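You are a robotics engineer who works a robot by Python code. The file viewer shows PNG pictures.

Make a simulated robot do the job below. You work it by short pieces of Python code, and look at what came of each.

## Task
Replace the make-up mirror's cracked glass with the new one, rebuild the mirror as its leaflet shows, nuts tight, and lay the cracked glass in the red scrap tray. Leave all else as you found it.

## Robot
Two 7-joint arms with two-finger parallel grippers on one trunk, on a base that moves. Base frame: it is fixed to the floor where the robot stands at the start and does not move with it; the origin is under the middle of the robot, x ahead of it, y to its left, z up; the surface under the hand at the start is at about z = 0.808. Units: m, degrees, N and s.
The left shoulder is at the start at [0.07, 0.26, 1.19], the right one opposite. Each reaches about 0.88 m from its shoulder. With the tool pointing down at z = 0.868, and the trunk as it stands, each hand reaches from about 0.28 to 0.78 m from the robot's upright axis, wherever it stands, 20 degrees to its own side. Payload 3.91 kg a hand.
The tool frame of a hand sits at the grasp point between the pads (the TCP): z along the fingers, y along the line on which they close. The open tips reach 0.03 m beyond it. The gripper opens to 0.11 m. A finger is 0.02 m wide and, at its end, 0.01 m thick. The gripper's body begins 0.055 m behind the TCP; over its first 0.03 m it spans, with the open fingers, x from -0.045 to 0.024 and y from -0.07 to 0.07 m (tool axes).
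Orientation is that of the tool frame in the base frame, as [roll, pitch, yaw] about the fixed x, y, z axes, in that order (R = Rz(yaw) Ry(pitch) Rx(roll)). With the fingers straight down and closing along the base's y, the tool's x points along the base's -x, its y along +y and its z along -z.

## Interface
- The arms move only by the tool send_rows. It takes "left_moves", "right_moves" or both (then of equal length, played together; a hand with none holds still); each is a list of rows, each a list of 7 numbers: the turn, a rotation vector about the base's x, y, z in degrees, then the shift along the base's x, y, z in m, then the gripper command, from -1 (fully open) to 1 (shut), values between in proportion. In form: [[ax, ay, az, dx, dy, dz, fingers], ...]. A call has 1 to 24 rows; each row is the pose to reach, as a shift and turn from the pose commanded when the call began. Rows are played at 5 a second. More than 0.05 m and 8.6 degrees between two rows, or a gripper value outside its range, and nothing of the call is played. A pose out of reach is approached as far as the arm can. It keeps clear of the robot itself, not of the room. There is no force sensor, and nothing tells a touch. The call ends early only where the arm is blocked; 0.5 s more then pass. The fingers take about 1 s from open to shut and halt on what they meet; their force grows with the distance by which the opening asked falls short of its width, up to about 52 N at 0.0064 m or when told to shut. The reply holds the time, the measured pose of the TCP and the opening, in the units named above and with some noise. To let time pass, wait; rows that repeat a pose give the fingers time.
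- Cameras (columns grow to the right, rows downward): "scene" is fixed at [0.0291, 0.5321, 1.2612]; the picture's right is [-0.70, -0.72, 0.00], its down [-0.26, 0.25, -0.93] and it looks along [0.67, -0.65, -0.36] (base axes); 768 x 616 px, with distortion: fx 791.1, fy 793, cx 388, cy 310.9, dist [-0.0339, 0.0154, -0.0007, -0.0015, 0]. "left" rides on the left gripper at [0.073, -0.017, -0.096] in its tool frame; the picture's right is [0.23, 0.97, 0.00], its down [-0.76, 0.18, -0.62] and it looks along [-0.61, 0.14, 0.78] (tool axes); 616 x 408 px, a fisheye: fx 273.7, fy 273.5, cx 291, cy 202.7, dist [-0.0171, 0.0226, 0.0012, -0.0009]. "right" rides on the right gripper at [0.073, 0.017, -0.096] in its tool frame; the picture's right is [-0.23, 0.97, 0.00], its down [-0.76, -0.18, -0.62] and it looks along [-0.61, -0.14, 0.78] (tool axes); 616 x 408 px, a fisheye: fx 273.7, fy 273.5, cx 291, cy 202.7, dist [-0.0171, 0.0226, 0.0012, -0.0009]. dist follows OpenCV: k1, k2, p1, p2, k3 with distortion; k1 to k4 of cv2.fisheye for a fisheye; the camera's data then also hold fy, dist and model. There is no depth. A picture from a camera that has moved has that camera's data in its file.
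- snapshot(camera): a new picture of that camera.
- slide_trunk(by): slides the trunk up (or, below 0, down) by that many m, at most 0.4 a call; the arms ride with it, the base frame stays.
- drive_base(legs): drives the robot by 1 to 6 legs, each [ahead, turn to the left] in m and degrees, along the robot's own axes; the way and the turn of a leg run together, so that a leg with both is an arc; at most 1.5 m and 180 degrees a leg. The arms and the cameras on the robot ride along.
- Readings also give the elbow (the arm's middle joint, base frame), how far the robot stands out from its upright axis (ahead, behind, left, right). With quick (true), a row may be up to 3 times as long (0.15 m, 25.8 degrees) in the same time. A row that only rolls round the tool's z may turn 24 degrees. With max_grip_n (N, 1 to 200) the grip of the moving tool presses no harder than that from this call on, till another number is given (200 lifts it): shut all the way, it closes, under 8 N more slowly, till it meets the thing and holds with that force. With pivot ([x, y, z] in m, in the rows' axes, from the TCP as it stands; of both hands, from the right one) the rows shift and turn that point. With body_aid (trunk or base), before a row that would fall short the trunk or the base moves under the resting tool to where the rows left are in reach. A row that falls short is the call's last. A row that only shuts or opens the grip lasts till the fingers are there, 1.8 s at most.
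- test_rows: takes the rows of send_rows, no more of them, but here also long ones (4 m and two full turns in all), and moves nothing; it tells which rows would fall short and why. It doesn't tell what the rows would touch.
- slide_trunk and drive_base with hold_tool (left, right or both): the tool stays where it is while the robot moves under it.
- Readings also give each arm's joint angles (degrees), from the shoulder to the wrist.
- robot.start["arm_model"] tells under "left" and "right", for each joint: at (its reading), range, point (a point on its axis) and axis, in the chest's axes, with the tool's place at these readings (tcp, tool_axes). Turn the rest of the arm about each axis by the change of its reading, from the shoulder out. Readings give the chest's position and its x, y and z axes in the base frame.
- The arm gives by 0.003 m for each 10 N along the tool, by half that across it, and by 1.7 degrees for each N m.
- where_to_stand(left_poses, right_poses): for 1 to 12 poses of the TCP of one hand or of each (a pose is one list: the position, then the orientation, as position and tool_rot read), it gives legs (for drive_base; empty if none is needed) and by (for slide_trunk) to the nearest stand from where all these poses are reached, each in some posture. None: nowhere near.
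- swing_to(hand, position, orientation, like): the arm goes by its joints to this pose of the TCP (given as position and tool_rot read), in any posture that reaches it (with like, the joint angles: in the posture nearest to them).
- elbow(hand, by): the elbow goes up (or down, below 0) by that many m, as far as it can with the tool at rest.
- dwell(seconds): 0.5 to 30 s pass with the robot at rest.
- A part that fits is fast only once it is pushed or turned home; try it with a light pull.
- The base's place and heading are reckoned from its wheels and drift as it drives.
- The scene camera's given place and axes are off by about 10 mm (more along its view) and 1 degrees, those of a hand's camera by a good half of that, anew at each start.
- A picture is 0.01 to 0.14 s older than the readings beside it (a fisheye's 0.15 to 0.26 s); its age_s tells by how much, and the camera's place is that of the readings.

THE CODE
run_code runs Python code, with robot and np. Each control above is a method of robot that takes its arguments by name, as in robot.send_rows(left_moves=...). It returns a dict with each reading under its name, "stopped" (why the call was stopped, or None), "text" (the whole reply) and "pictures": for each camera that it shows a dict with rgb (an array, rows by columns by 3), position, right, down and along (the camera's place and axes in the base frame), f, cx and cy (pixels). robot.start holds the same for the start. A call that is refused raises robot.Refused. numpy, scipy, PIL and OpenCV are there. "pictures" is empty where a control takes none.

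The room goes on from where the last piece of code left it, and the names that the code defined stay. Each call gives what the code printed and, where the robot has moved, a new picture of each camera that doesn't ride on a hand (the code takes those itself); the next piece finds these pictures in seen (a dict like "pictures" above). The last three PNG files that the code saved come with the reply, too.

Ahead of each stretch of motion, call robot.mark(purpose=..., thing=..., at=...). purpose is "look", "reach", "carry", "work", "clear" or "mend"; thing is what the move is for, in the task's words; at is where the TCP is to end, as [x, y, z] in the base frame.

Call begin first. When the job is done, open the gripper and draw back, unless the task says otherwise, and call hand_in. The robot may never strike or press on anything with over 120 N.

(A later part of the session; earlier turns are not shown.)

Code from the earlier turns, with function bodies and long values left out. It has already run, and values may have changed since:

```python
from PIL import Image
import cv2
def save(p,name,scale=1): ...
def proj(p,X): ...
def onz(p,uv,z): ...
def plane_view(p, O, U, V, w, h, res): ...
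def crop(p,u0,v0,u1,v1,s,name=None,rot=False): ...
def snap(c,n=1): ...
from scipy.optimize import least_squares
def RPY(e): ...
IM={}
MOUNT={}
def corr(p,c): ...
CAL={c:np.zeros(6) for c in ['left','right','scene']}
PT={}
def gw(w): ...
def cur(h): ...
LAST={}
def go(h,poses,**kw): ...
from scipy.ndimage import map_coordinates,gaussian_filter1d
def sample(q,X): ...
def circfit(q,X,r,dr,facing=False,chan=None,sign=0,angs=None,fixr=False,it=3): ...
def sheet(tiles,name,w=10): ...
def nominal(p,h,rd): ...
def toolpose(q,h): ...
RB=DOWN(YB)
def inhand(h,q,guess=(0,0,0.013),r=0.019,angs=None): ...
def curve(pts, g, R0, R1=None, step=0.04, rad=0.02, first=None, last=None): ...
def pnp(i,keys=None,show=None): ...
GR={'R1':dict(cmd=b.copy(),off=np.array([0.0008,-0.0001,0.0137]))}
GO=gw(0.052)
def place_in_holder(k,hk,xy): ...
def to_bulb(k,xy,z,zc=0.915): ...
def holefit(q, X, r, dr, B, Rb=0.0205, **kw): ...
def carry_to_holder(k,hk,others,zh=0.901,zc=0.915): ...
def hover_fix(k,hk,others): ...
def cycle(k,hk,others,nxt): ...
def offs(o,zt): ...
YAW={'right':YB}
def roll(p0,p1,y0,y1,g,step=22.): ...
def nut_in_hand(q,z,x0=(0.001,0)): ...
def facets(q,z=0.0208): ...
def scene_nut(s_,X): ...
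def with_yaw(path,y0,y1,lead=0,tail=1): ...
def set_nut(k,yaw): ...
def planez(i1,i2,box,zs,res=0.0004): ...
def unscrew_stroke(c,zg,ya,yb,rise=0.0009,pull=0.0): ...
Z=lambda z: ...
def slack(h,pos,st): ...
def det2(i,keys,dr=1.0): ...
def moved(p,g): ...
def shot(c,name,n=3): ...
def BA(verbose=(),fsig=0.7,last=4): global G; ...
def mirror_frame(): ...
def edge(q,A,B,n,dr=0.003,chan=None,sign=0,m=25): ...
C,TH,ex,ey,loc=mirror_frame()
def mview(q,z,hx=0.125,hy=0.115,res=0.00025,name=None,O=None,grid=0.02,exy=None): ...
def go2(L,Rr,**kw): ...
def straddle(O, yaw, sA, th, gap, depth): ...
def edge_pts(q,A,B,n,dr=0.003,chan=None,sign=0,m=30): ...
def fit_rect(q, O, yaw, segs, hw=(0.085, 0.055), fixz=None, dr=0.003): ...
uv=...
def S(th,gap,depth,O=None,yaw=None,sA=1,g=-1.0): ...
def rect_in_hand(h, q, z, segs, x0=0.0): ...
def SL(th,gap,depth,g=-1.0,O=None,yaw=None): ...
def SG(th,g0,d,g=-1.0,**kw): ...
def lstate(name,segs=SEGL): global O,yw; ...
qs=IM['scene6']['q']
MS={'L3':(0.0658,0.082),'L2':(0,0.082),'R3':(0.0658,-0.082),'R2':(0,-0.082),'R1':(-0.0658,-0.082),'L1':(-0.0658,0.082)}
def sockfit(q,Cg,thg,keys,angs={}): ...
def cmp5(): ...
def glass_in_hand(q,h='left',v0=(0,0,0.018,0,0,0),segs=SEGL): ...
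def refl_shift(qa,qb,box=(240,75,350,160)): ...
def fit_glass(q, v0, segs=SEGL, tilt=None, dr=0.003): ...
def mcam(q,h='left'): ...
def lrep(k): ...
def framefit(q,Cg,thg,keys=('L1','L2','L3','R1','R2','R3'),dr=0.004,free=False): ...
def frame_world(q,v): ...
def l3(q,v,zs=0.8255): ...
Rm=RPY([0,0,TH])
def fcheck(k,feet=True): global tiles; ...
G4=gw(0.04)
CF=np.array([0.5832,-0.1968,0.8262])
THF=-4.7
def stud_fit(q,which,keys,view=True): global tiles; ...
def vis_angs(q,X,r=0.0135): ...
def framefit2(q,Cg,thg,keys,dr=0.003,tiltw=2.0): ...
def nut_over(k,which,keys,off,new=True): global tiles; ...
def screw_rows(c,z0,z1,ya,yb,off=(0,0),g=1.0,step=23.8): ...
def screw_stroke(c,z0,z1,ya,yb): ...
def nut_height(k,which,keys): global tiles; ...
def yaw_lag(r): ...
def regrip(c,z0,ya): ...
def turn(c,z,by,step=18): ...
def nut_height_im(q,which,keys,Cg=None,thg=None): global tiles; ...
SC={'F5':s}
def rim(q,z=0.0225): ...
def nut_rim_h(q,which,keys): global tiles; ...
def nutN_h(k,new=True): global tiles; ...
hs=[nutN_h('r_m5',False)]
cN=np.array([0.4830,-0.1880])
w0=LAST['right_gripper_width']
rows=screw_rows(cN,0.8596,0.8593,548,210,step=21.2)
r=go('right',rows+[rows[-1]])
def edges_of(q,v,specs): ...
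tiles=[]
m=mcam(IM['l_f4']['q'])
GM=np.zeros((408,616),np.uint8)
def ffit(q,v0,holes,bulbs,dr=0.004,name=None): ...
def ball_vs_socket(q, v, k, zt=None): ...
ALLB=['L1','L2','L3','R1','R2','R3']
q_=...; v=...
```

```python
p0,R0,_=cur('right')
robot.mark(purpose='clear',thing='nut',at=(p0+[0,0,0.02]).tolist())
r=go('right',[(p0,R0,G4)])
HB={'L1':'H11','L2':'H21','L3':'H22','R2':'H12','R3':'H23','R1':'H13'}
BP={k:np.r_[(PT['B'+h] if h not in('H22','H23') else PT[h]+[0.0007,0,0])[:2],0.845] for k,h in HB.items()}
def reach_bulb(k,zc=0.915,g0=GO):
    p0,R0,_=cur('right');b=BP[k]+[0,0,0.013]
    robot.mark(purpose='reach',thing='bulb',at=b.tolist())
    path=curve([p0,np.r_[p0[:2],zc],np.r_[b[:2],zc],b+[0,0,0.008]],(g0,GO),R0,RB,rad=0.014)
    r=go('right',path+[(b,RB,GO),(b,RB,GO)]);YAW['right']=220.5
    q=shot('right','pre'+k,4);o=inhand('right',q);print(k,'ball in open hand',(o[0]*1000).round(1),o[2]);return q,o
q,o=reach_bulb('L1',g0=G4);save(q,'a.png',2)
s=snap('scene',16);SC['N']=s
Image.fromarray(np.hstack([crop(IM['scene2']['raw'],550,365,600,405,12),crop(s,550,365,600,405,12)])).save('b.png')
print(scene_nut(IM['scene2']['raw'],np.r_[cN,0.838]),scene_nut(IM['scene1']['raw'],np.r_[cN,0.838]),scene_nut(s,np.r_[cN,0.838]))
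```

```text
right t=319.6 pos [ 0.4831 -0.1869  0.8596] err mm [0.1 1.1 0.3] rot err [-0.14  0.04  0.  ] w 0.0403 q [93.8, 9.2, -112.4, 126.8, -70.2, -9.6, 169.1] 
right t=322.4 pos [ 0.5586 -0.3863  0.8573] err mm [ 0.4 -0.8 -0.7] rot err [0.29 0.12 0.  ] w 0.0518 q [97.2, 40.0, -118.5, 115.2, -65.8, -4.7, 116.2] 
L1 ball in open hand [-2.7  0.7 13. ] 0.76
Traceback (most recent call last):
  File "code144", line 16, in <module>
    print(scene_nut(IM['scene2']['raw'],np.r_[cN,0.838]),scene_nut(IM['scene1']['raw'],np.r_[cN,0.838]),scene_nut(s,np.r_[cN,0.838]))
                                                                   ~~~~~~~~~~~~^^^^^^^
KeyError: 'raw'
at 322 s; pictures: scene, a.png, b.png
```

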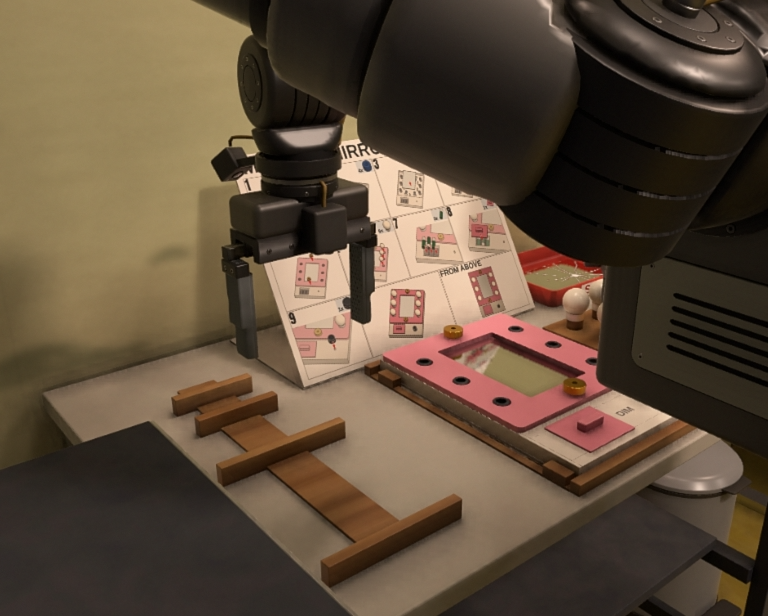

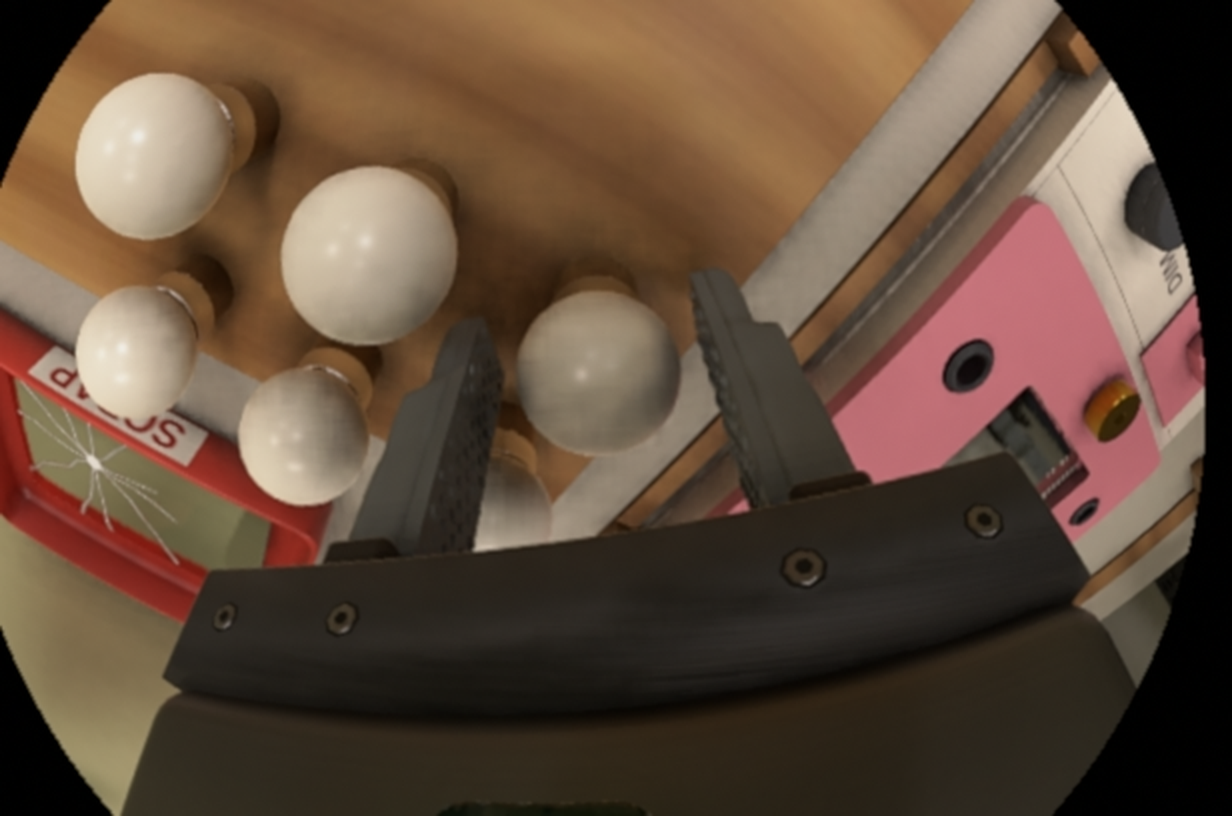

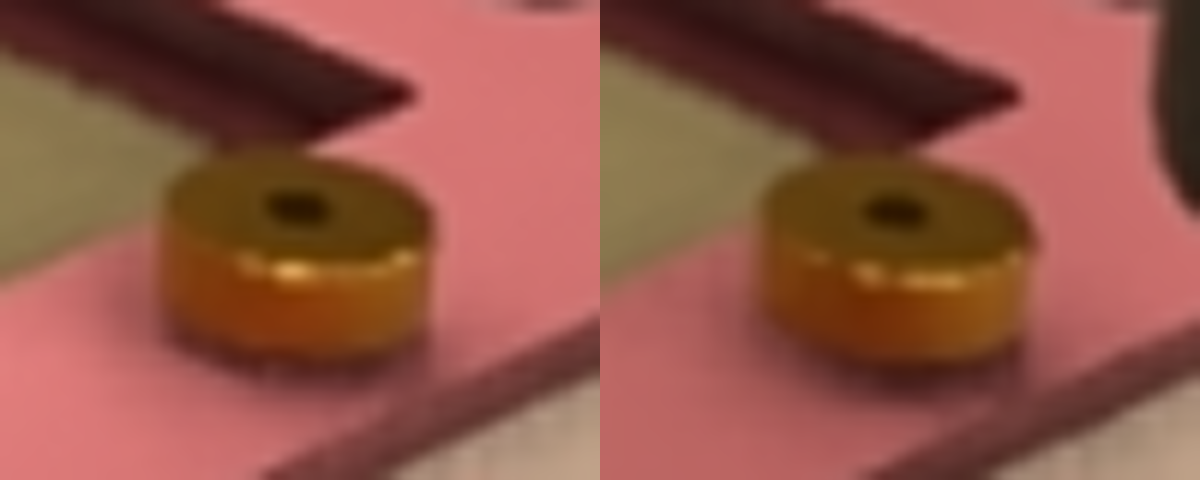

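```python
CF=np.array([0.5838,-0.1973,0.8262]);THF=-4.87;RFm=RPY([0,0,THF]);SOFF=np.array([0.0,0.001,0])
SEAT=[];BI={}
def sock(k): return CF+RFm@(np.r_[MS[k],0]+SOFF)
def bulb_state(k,name,sv='a.png'):
    q=shot('right',name,6)
    v,n_,fr=ffit(q,np.r_[CF,0,0,THF],[h for h in ALLB if h not in SEAT and h!=k],SEAT+[k],name=sv)
    B1,B2,o=ball_vs_socket(q,v,k,BI[k][2]);print(k,'frame',v.round(4),n_,fr,'| ball-hole',B1,B2,'in hand',(o*1000).round(1));return q,B1,B2
def grip_and_carry(k,zc=0.915,zh=0.8815):
    p0,_,_=cur('right')
    go('right',[(p0,RB,1.0)],max_grip_n=20)
    assert 0.035<LAST['right_gripper_width']<0.040
    q=shot('right','in'+k,5);o=inhand('right',q);BI[k]=o[0].copy();print('in hand',(o[0]*1000).round(1),o[2])
    hv=np.r_[(sock(k)-RB@BI[k])[:2],zh-0.013+BI[k][2]]
    robot.mark(purpose='carry',thing='bulb',at=[*hv[:2],0.867])
    path=[(p0+[0,0,0.005],RB,1.0),(p0+[0,0,0.018],RB,1.0)]+curve([p0+[0,0,0.018],np.r_[p0[:2],zc],np.r_[hv[:2],zc],hv+[0,0,0.004]],1.0,RB,rad=0.016)
    go('right',path+[(hv,RB,1.0),(hv,RB,1.0)])
    return bulb_state(k,'hv'+k)
q,B1,B2=grip_and_carry('L1')
s=snap('scene',8);uv=proj(qs,sock('L1'))[0].astype(int);crop(s,uv[0]-35,uv[1]-70,uv[0]+35,uv[1]+15,10,'b.png');
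```

```text
right t=323.8 pos [ 0.5581 -0.3867  0.8577] err mm [-0.1 -1.2 -0.3] rot err [0.29 0.12 0.  ] w 0.035 q [97.2, 40.2, -118.4, 115.3, -65.9, -4.6, 116.1] 
Traceback (most recent call last):
  File "code145", line 19, in <module>
    q,B1,B2=grip_and_carry('L1')
            ~~~~~~~~~~~~~~^^^^^^
  File "code145", line 12, in grip_and_carry
    assert 0.035<LAST['right_gripper_width']<0.040
           ^^^^^^^^^^^^^^^^^^^^^^^^^^^^^^^^^^^^^^^
AssertionError
at 324 s; pictures: scene
```

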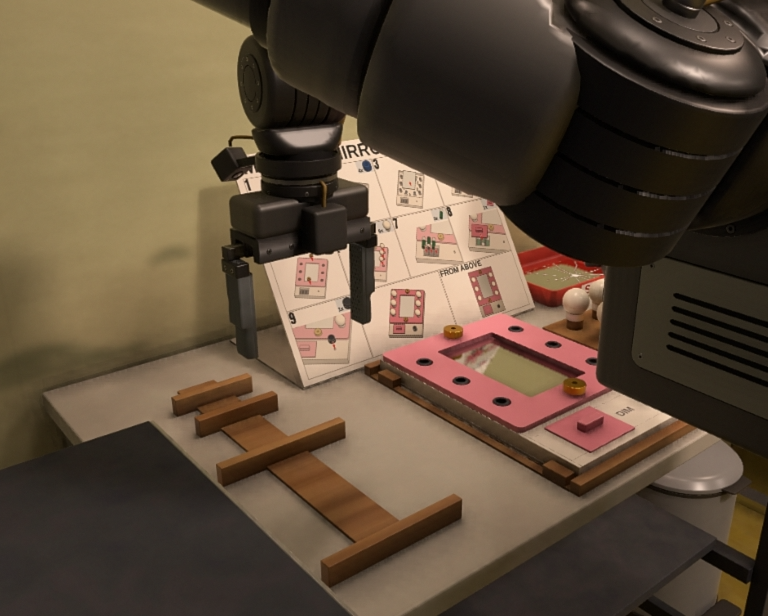

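```python
print([(k,IM[k]['rd']['right_gripper_width']) for k in('gL1','gL2','gL3','gR2','hovH11','hovH21','hovH22')])
q=shot('right','inL1',5);o=inhand('right',q);print((o[0]*1000).round(1),o[2]);save(q,'a.png',2)
```

```text
[('gL1', 0.0351), ('gL2', 0.035), ('gL3', 0.0349), ('gR2', 0.0353), ('hovH11', 0.0351), ('hovH21', 0.035), ('hovH22', 0.035)]
[-3.4 -0.3 13.3] 0.68
at 324 s; pictures: a.png
```

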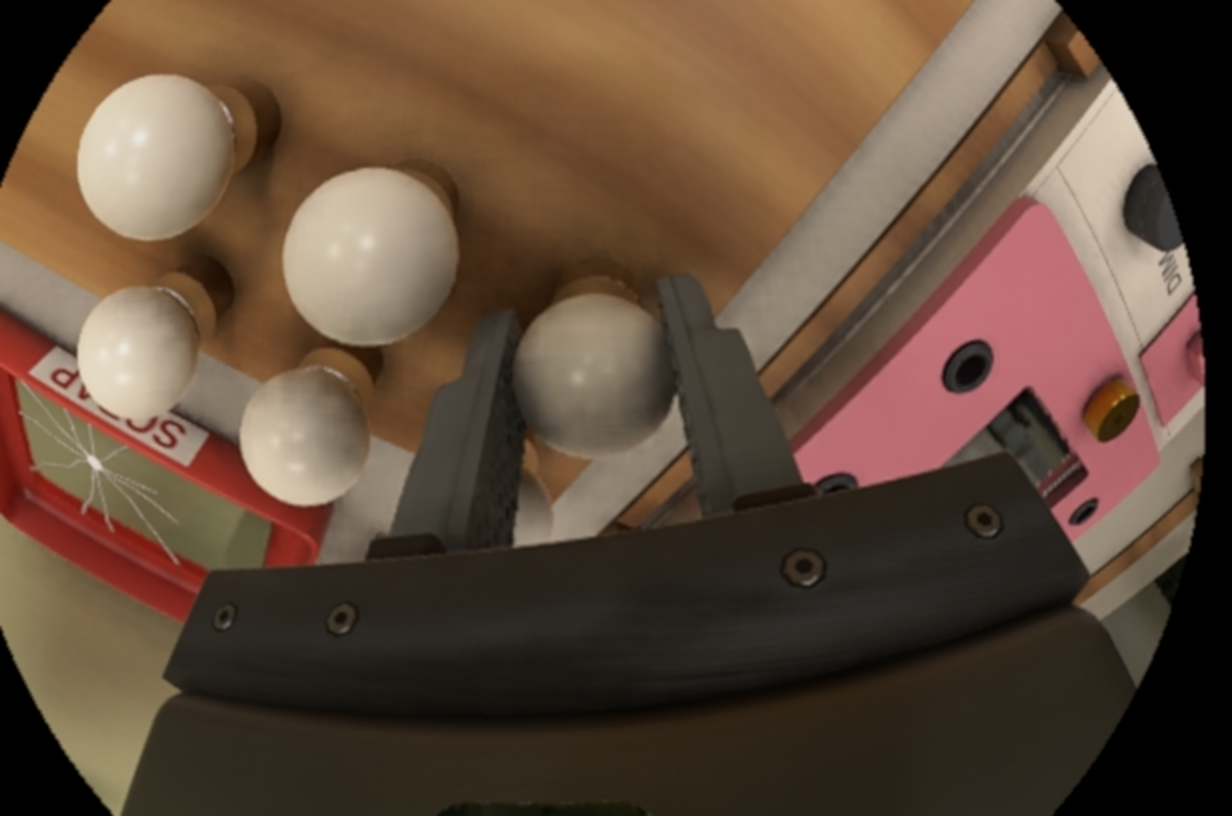

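```python
def ball(q,X,r=0.019):
    f=circfit(q,X,r*1.01,0.005,facing=True);d=f['X']-q['position'];D=np.linalg.norm(d);Dt=r/np.sin(np.arctan2(f['r'],D))
    return (q['position']+d/D*Dt).round(4),onz(q,f['uv'],0.845)[0].round(4),round(f['inl'],2)
q=IM['preL1']['q'];T,R=toolpose(q,'right');print(T)
for k in('L1','R2','R1','L3','R3'): print(k,HB[k],BP[k].round(4),PT[HB[k]].round(4),ball(q,BP[k]))
v,n_,fr=ffit(q,np.r_[CF,0,0,THF],ALLB,[],name='a.png');print(v,n_,fr)
q=IM['r_m0']['q']
for k in('R2','R1'): print(k,ball(q,BP[k]))
q=IM['r_n3']['q']
for k in('L1','L2'): print(k,ball(q,BP[k]))
ql=shot('left','tmp',8);crop(ql,540,130,616,230,10,'b.png')
q=IM['relH11']['q'];save(q,'c.png',2);print(inhand('right',q)[0],IM['relH11']['rd']['right_position'],IM['relH11']['cmd'][0])
```

```text
[ 0.55859537 -0.3861553   0.85740303]
L1 H11 [ 0.5582 -0.3855  0.845 ] [ 0.5573 -0.3851  0.8189] (array([ 0.5602, -0.3838,  0.8444]), array([ 0.5598, -0.384 ,  0.845 ]), np.float64(0.75))
R2 H12 [ 0.5528 -0.4427  0.845 ] [ 0.5523 -0.4428  0.819 ] (array([ 0.5545, -0.4413,  0.845 ]), array([ 0.5545, -0.4413,  0.845 ]), np.float64(0.94))
R1 H13 [ 0.5484 -0.5019  0.845 ] [ 0.5473 -0.5005  0.819 ] (array([ 0.5501, -0.5001,  0.8449]), array([ 0.5501, -0.5   ,  0.845 ]), np.float64(0.86))
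L3 H22 [ 0.6128 -0.4481  0.845 ] [ 0.6121 -0.4481  0.8188] (array([ 0.6142, -0.4465,  0.8453]), array([ 0.6146, -0.4466,  0.845 ]), np.float64(0.69))
R3 H23 [ 0.6079 -0.5057  0.845 ] [ 0.6072 -0.5057  0.8187] (array([ 0.6104, -0.5047,  0.8448]), array([ 0.6102, -0.5045,  0.845 ]), np.float64(0.65))
[ 0.58515236 -0.19801292  0.82682477 -0.05785209  0.0189509  -5.03496042] 142 0.87
R2 (array([ 0.5525, -0.4423,  0.8457]), array([ 0.5526, -0.4427,  0.845 ]), np.float64(0.71))
R1 (array([ 0.548 , -0.5011,  0.8457]), array([ 0.5482, -0.5018,  0.845 ]), np.float64(0.78))
L1 (array([ 0.5585, -0.386 ,  0.8461]), array([ 0.5578, -0.3881,  0.845 ]), np.float64(0.81))
L2 (array([ 0.6184, -0.3889,  0.8468]), array([ 0.6182, -0.3925,  0.845 ]), np.float64(0.76))
[-0.0003 -0.0004  0.0154] [0.5615, -0.3854, 0.8602] [ 0.56120461 -0.38361445  0.85966379]
at 324 s; pictures: a.png, b.png, c.png
```

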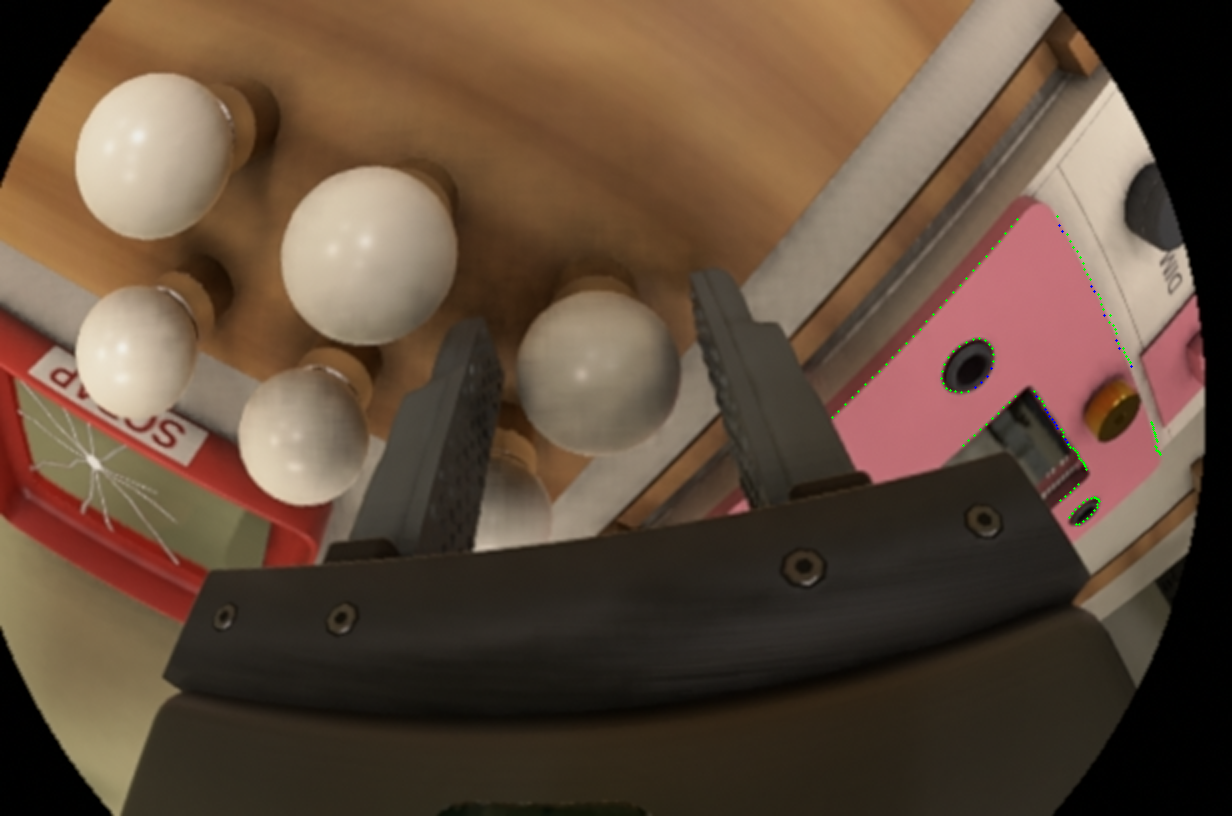

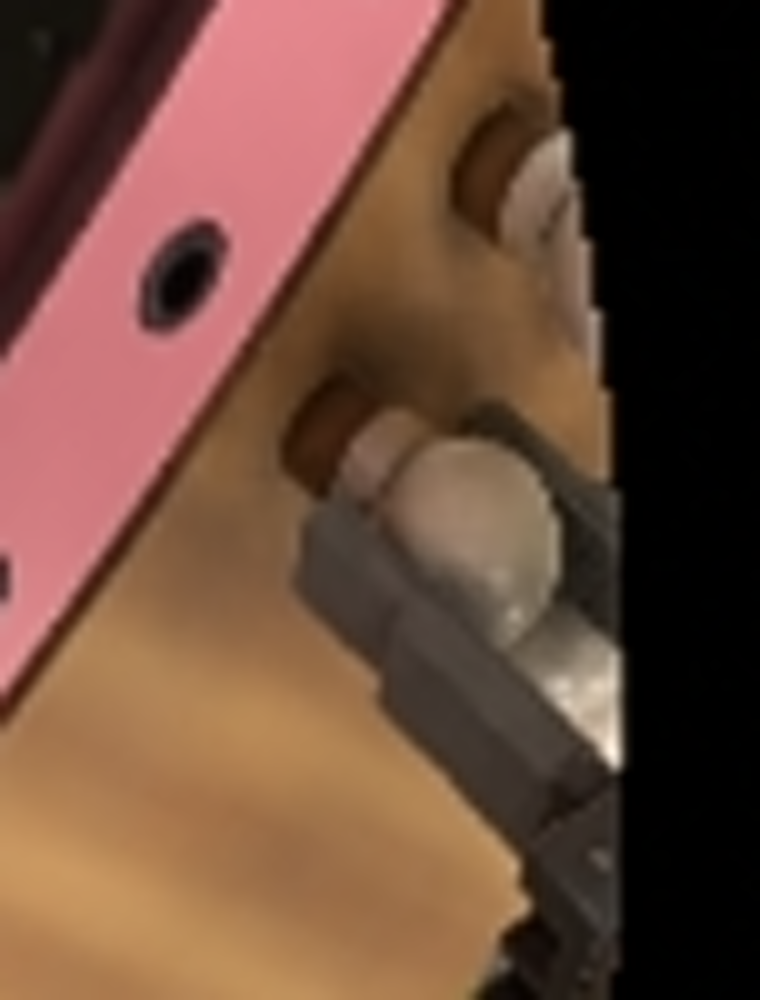

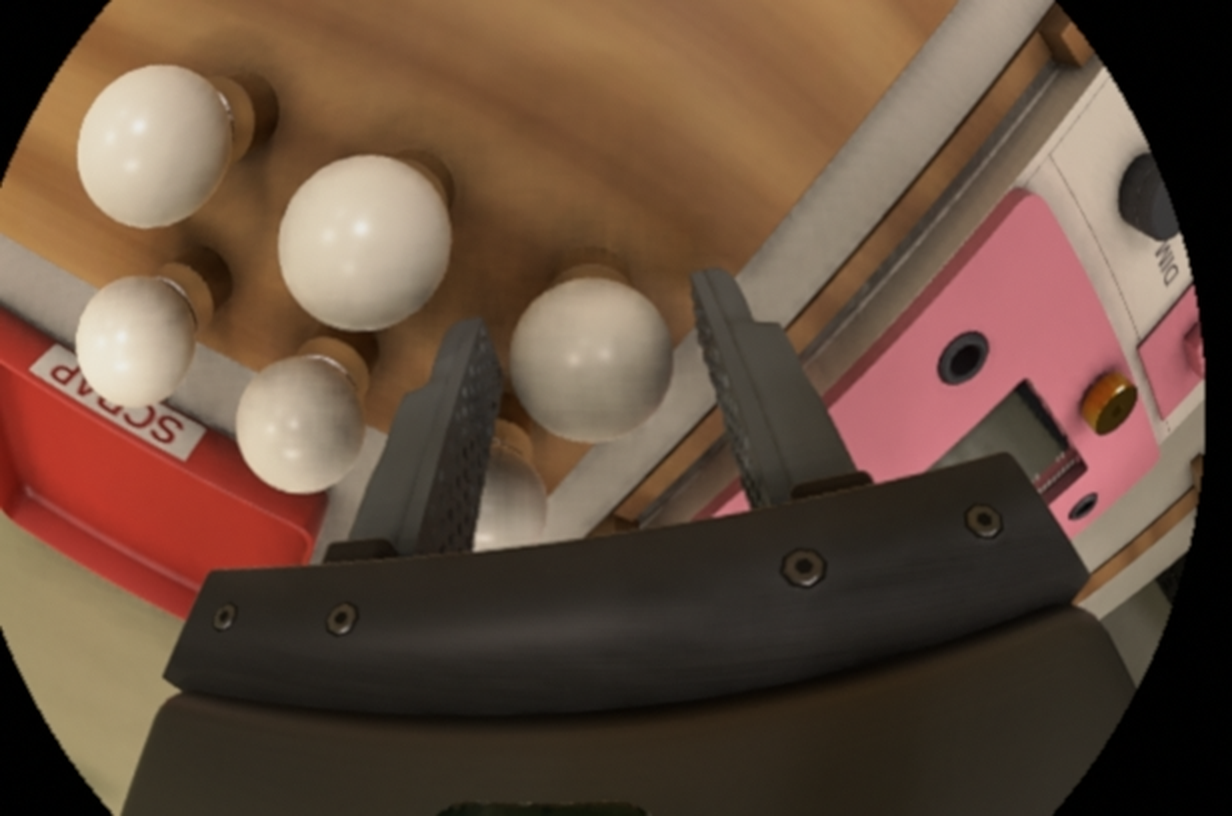

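```python
for k in BP: BP[k]=BP[k]+[0.0018,0.002,0]
def grip(k):
    p0,_,_=cur('right');go('right',[(p0,RB,1.0)],max_grip_n=20)
    assert 0.034<LAST['right_gripper_width']<0.0375
    q=shot('right','in'+k,5);o=inhand('right',q);BI[k]=o[0].copy();print('in hand',(o[0]*1000).round(1),o[2])
def carry(k,zc=0.915,zh=0.8815):
    p0,_,_=cur('right');hv=np.r_[(sock(k)-RB@BI[k])[:2],zh-0.013+BI[k][2]]
    robot.mark(purpose='carry',thing='bulb',at=[*hv[:2],0.867])
    path=[(p0+[0,0,0.005],RB,1.0),(p0+[0,0,0.018],RB,1.0)]+curve([p0+[0,0,0.018],np.r_[p0[:2],zc],np.r_[hv[:2],zc],hv+[0,0,0.004]],1.0,RB,rad=0.016)
    go('right',path+[(hv,RB,1.0),(hv,RB,1.0)])
    return bulb_state(k,'hv'+k)
def scene_crop(k,name='b.png'):
    s=snap('scene',8);uv=proj(qs,sock(k))[0].astype(int);crop(s,uv[0]-35,uv[1]-70,uv[0]+35,uv[1]+15,10,name);return s
BI['L1']=o[0].copy()
q,B1,B2=carry('L1');scene_crop('L1')
ql=shot('left','tmp',8);uv=proj(ql,sock('L1'))[0].astype(int);crop(ql,uv[0]-25,uv[1]-30,uv[0]+55,uv[1]+40,10,'c.png');
```

```text
right t=327.1 pos [ 0.5229 -0.1115  0.8828] err mm [ 0.4 -0.5  1. ] rot err [0.15 0.13 0.  ] w 0.035 q [97.4, -0.6, -109.3, 113.2, -69.2, -0.6, 155.9] 
L1 frame [ 0.5848 -0.1977  0.8249 -0.0639 -0.1354 -4.8163] 313 0.95 | ball-hole [-0.47  1.13 44.35] [-0.58  1.1  44.61] in hand [-3.5 -0.3 13.6]
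at 327 s; pictures: scene, a.png, b.png, c.png
```

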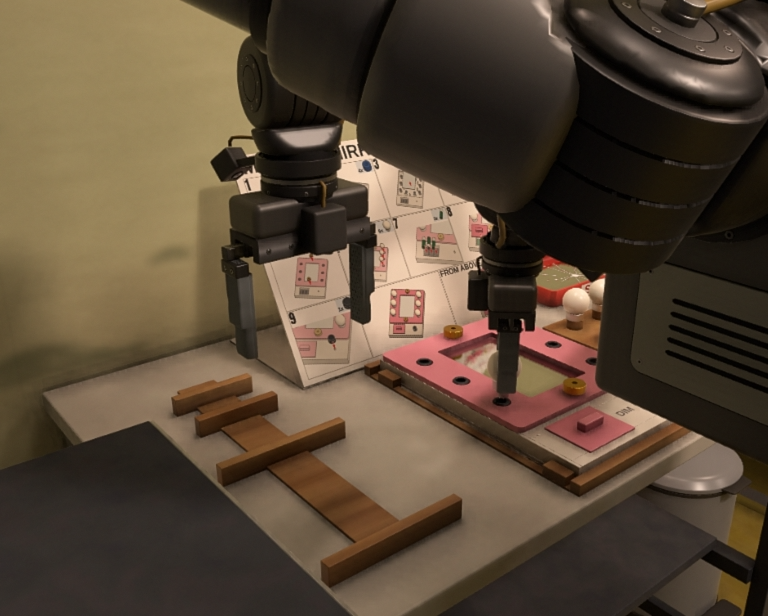

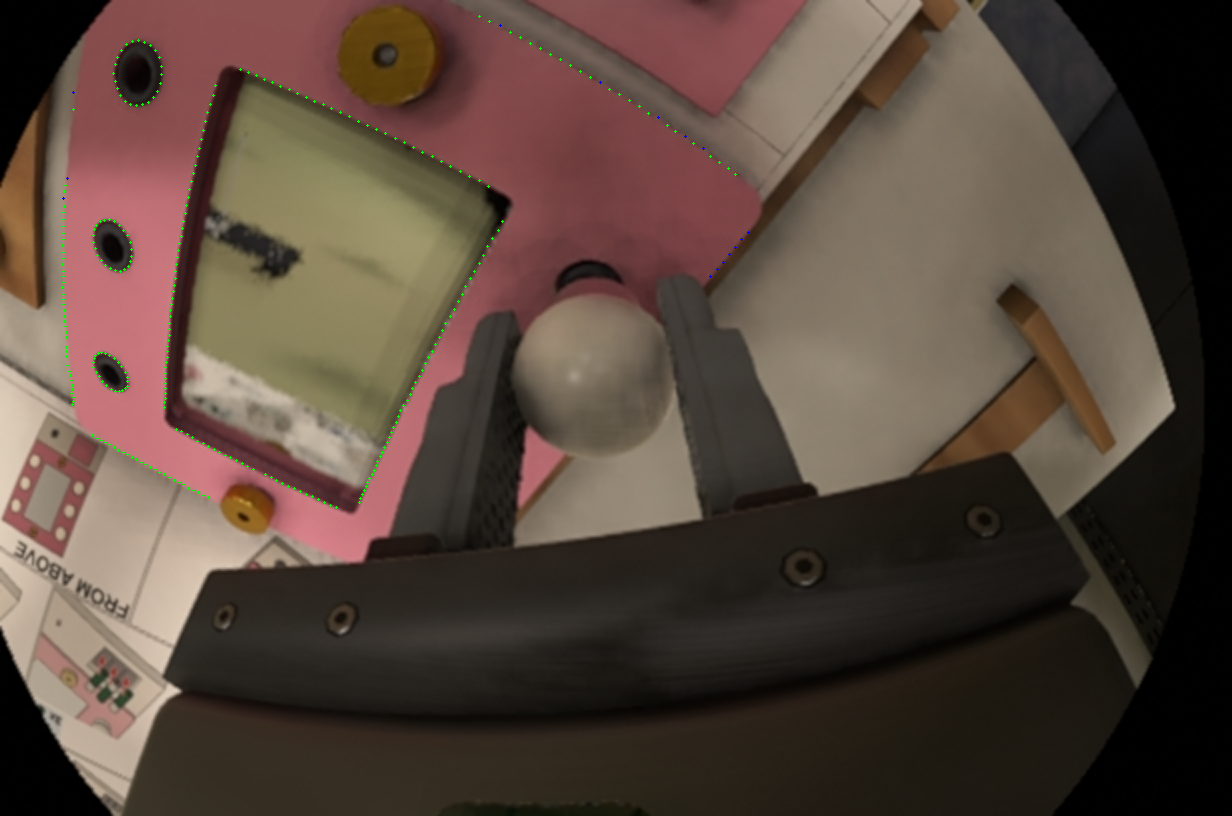

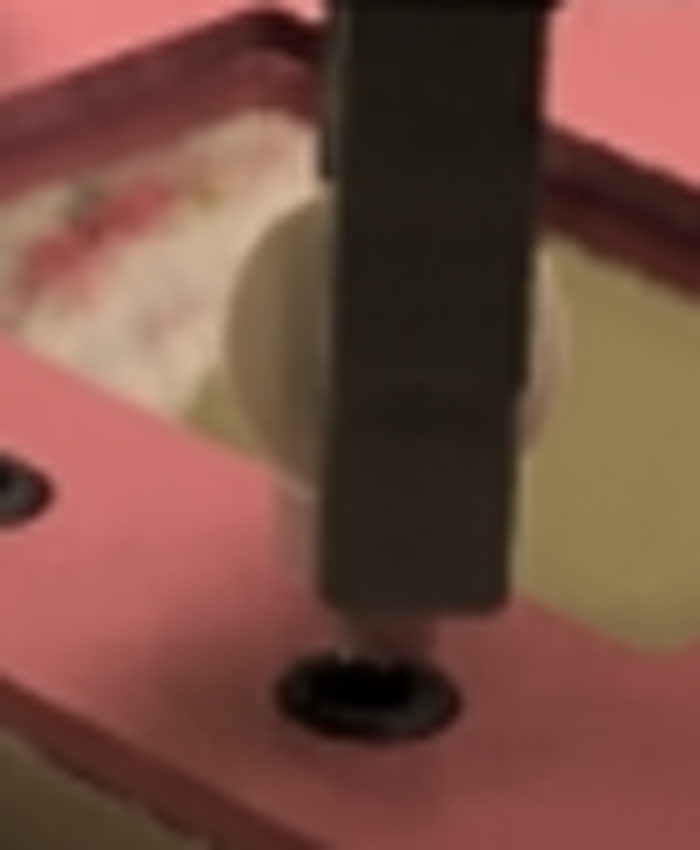

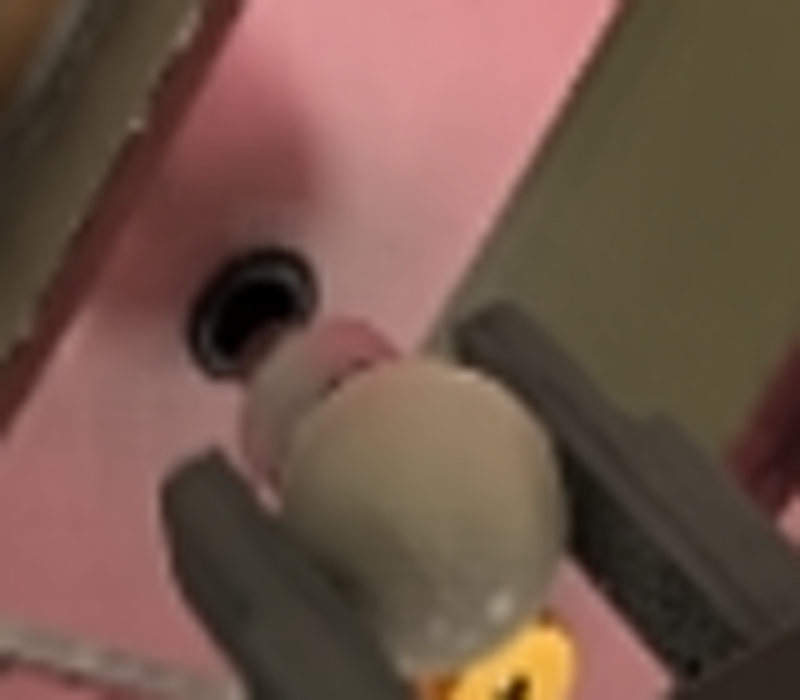

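```python
def collar(q,o0,name=None):
    m=corr(MOUNT['right'],CAL['right']);m['rgb']=q['rgb']
    return plane_view(m,np.r_[o0[:2],o0[2]+0.027]+[0.02,-0.02,0],[0,1,0],[-1,0,0],0.04,0.03,0.0001)
ims=[]
for k in('hovH11','hovH21','hovH22','inL1','hvL1'):
    o_=inhand('right',IM[k]['q']);im=collar(IM[k]['q'],o_[0]).copy()
    for a in range(-60,61,10): cv2.circle(im,(int(200+125*np.sin(np.radians(a))),int(200-125*np.cos(np.radians(a)))),1,(0,255,255),-1)
    cv2.putText(im,k,(2,14),0,0.5,(0,255,255),1);ims.append(im);print(k,o_[0])
ims.append(ims[0]*0)
Image.fromarray(np.vstack([np.hstack(ims[:3]),np.hstack(ims[3:])])).save('a.png')
def side_view(cam,k,half=0.028,h=0.075,res=0.0001):
    X=CF+RFm@np.r_[MS[k],0];d=X-cam['position'];u=np.cross(d,[0,0,1.]);u/=np.linalg.norm(u)
    im=plane_view(cam,X-half*u+[0,0,h-0.01],u,[0,0,-1],2*half,h,res).copy()
    for mm in(-19,-10.5,-5.5,0,5.5,10.5,19): im[::6,int((half+mm/1000)/res)]=(0,255,255)
    return im,u
s=dict(qs);s['rgb']=snap('scene',16)['rgb'];a,u=side_view(s,'L1');print(u)
s0=dict(qs);s0['rgb']=IM['scene1']['p']['rgb'];b,_=side_view(s0,'L1')
ql=shot('left','tmp',16);c,u=side_view(ql,'L1');print(u)
Image.fromarray(np.hstack([b,a,c])).save('b.png')
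```

```text
hovH11 [-0.0002 -0.0002  0.014 ]
hovH21 [ 0.0004 -0.      0.0132]
hovH22 [ 0.0009 -0.0003  0.0126]
inL1 [-0.0034 -0.0003  0.0133]
hvL1 [-0.0035 -0.0003  0.0136]
[-0.79355157 -0.60850301  0.        ]
[-0.91818001  0.39616344  0.        ]
at 327 s; pictures: a.png, b.png
```

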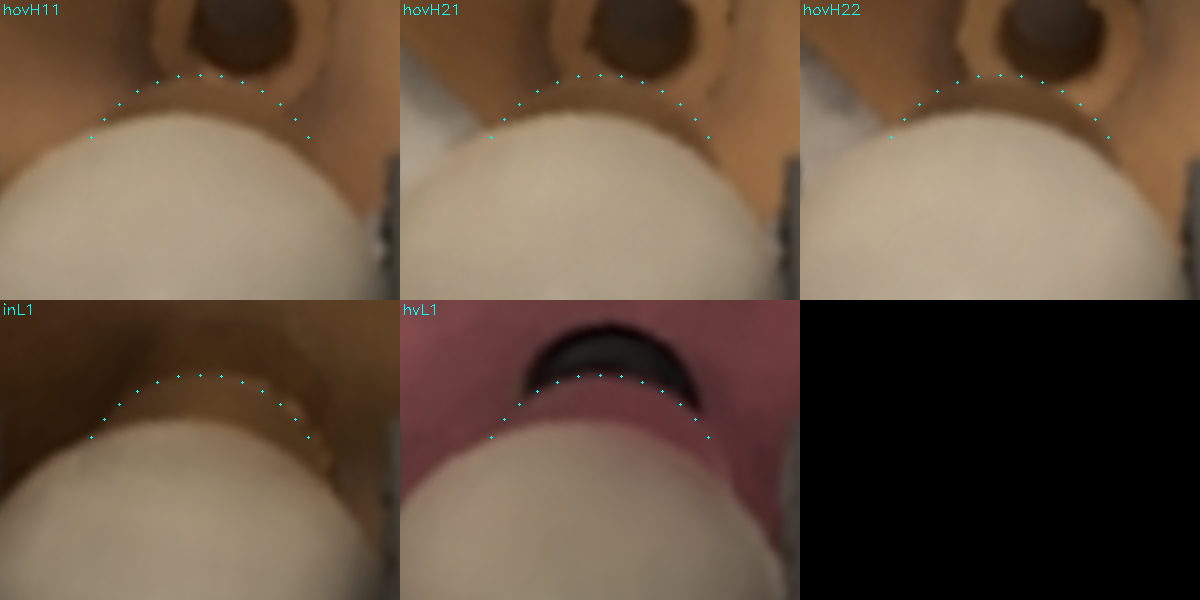

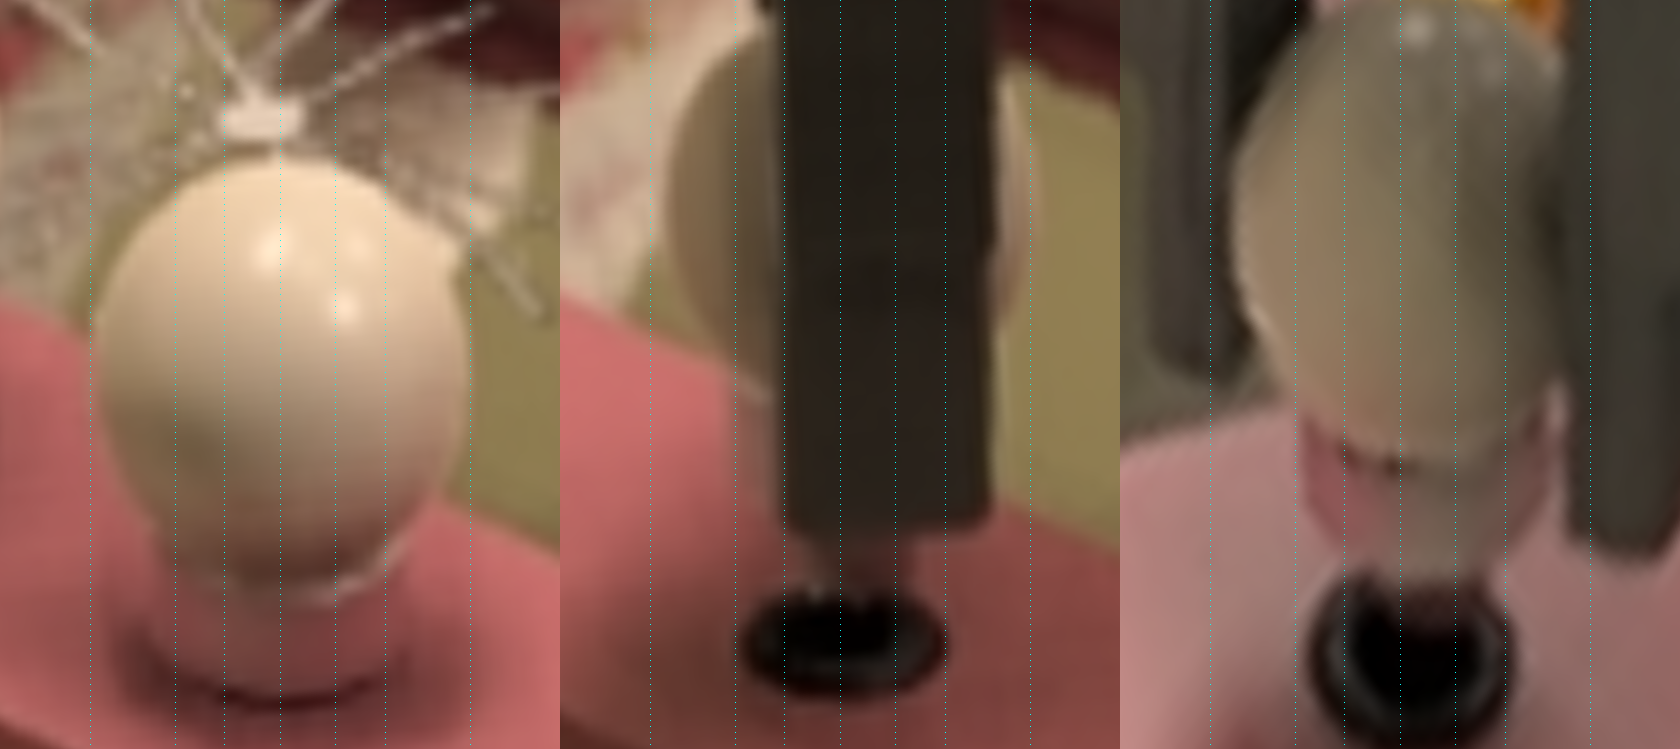

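```python
def insert(k,dxy,over=0.0025):
    p0,_,_=cur('right');xy=p0[:2]+dxy;zs=CF[2]+0.0271+BI[k][2]
    robot.mark(purpose='work',thing='bulb',at=[*xy,zs])
    rows=[(np.r_[xy,z],RB,1.0) for z in(p0[2]-0.002,zs+0.009,zs+0.005,zs+0.001,zs-over,zs-over,zs-over)]
    go('right',rows);return bulb_state(k,'ins'+k)
q,B1,B2=insert('L1',np.array([0.0015,0.0001]))
s=dict(qs);s['rgb']=snap('scene',16)['rgb'];a,u=side_view(s,'L1');ql=shot('left','tmp',16);c,u=side_view(ql,'L1')
Image.fromarray(np.hstack([b,a,c])).save('b.png')
```

```text
right t=328.6 pos [ 0.5237 -0.1104  0.8663] err mm [-0.3  0.5  2.2] rot err [ 0.19 -0.23  0.  ] w 0.035 q [95.4, -1.0, -110.6, 111.8, -68.7, -2.7, 154.8] 
L1 frame [ 0.5845 -0.1969  0.826  -0.0145 -0.1762 -4.7641] 294 0.97 | ball-hole [ 1.04  1.71 26.39] [ 0.56  1.42 27.15] in hand [-3.9 -0.4 14.2]
at 329 s; pictures: scene, a.png, b.png
```

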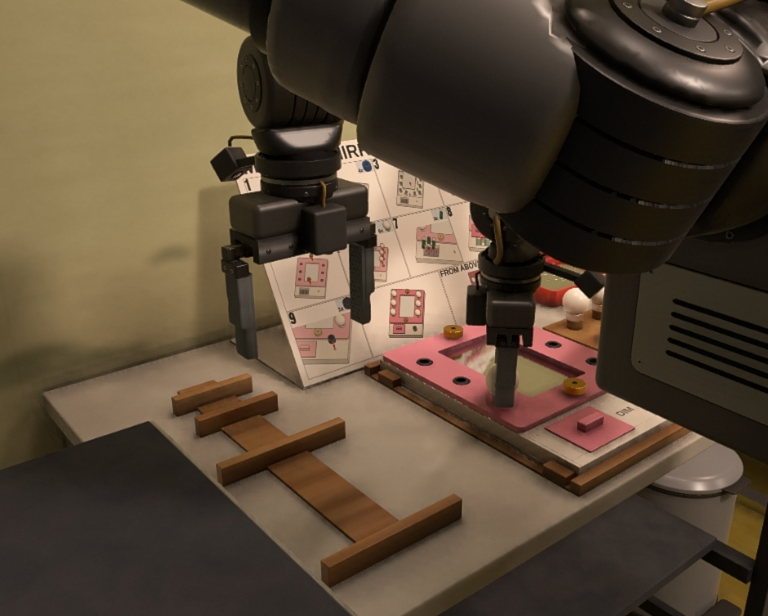

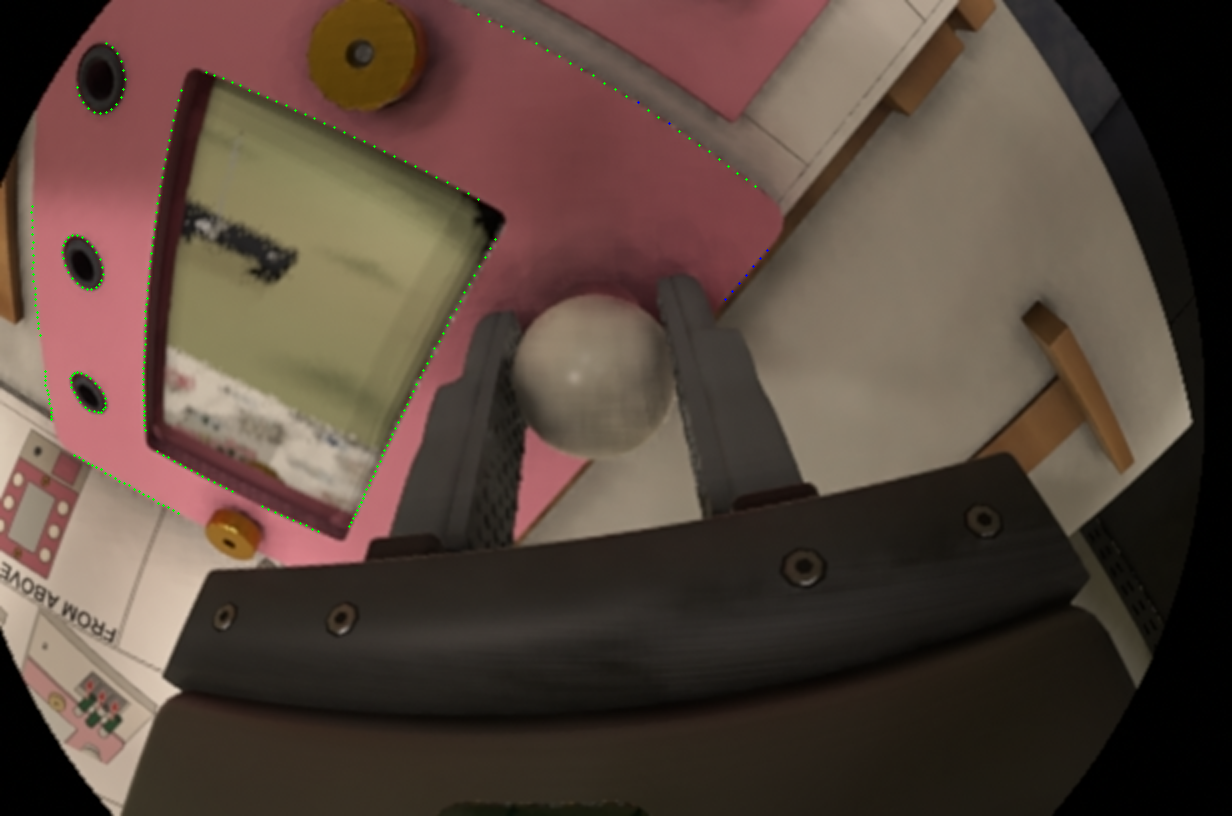

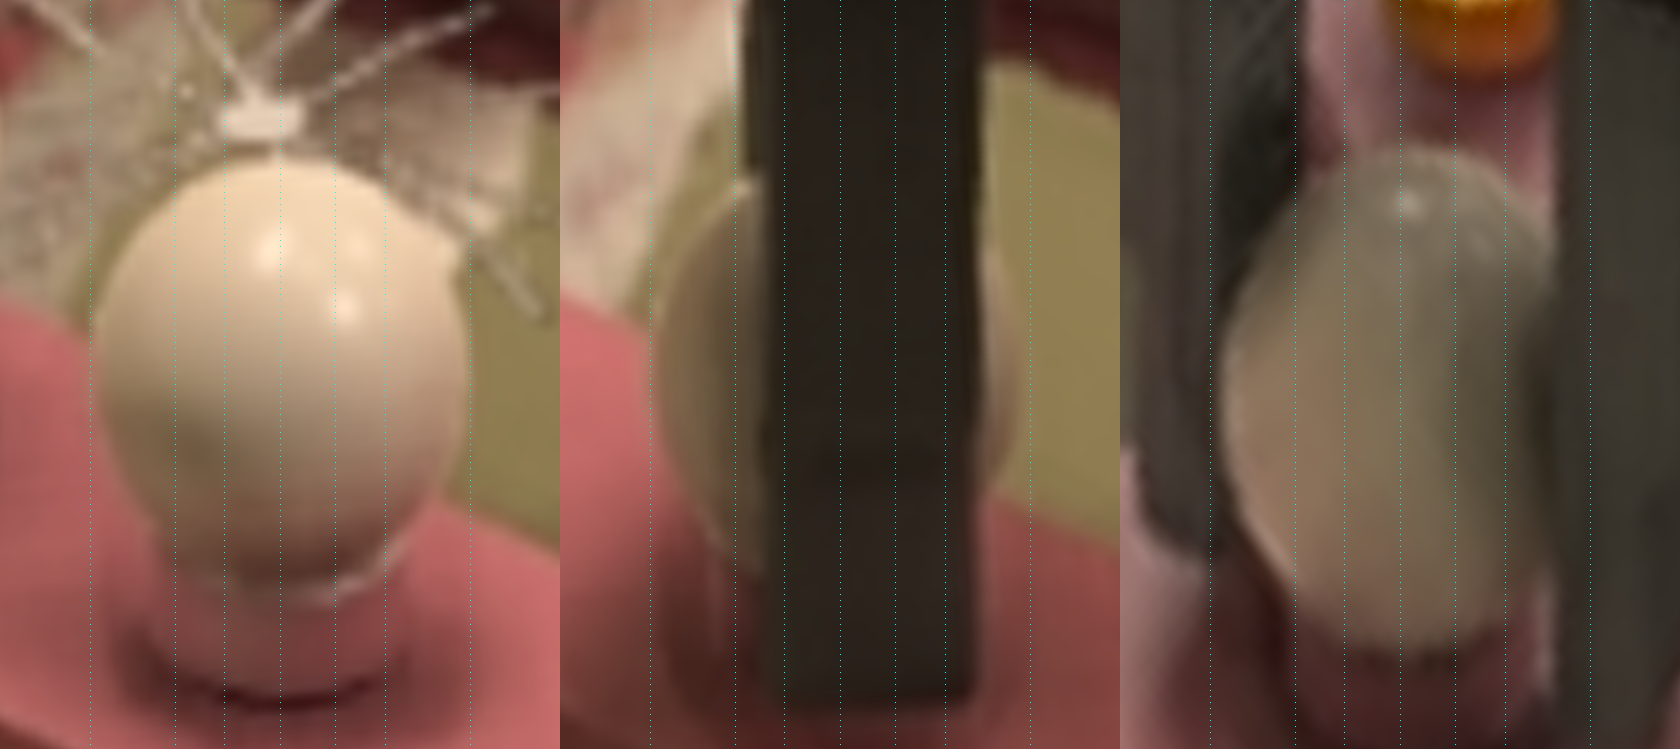

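```python
def light_pull(k,up=0.005):
    p0,_,_=cur('right');zs=CF[2]+0.0271+BI[k][2]
    robot.mark(purpose='work',thing='bulb',at=[*p0[:2],zs+up])
    go('right',[(np.r_[p0[:2],zs-0.0005],RB,1.0),(np.r_[p0[:2],zs],RB,1.0),(np.r_[p0[:2],zs+up*0.6],RB,1.0),(np.r_[p0[:2],zs+up],RB,1.0),(np.r_[p0[:2],zs+up],RB,1.0)],max_grip_n=2)
    q=shot('right','pl'+k,6)
    v,n_,fr=ffit(q,np.r_[CF,0,0,THF],[h for h in ALLB if h not in SEAT and h!=k],SEAT+[k],name='a.png')
    H=v[:3]+RPY(v[3:])@np.r_[MS[k],0];Bc,_,inl=ball(q,H+[0,0,0.029]);d=(Bc-H)@RPY(v[3:])*1000;T,R=toolpose(q,'right')
    print(k,'after pull: ball-hole',d.round(2),inl,'TCP over frame',round((T[2]-H[2])*1000,1));return d
d=light_pull('L1')
s=dict(qs);s['rgb']=snap('scene',16)['rgb'];a,u=side_view(s,'L1');ql=shot('left','tmp',16);c,u=side_view(ql,'L1')
Image.fromarray(np.hstack([b,a,c])).save('b.png')
```

```text
right t=330.1 pos [ 0.5237 -0.1101  0.8717] err mm [-0.3  0.8  0.1] rot err [-0.13  0.15  0.1 ] w 0.036 q [95.9, -1.1, -110.1, 111.9, -69.1, -1.9, 155.0] 
L1 after pull: ball-hole [ 0.86  1.73 26.49] 0.72 TCP over frame 43.5
at 330 s; pictures: scene, a.png, b.png
```

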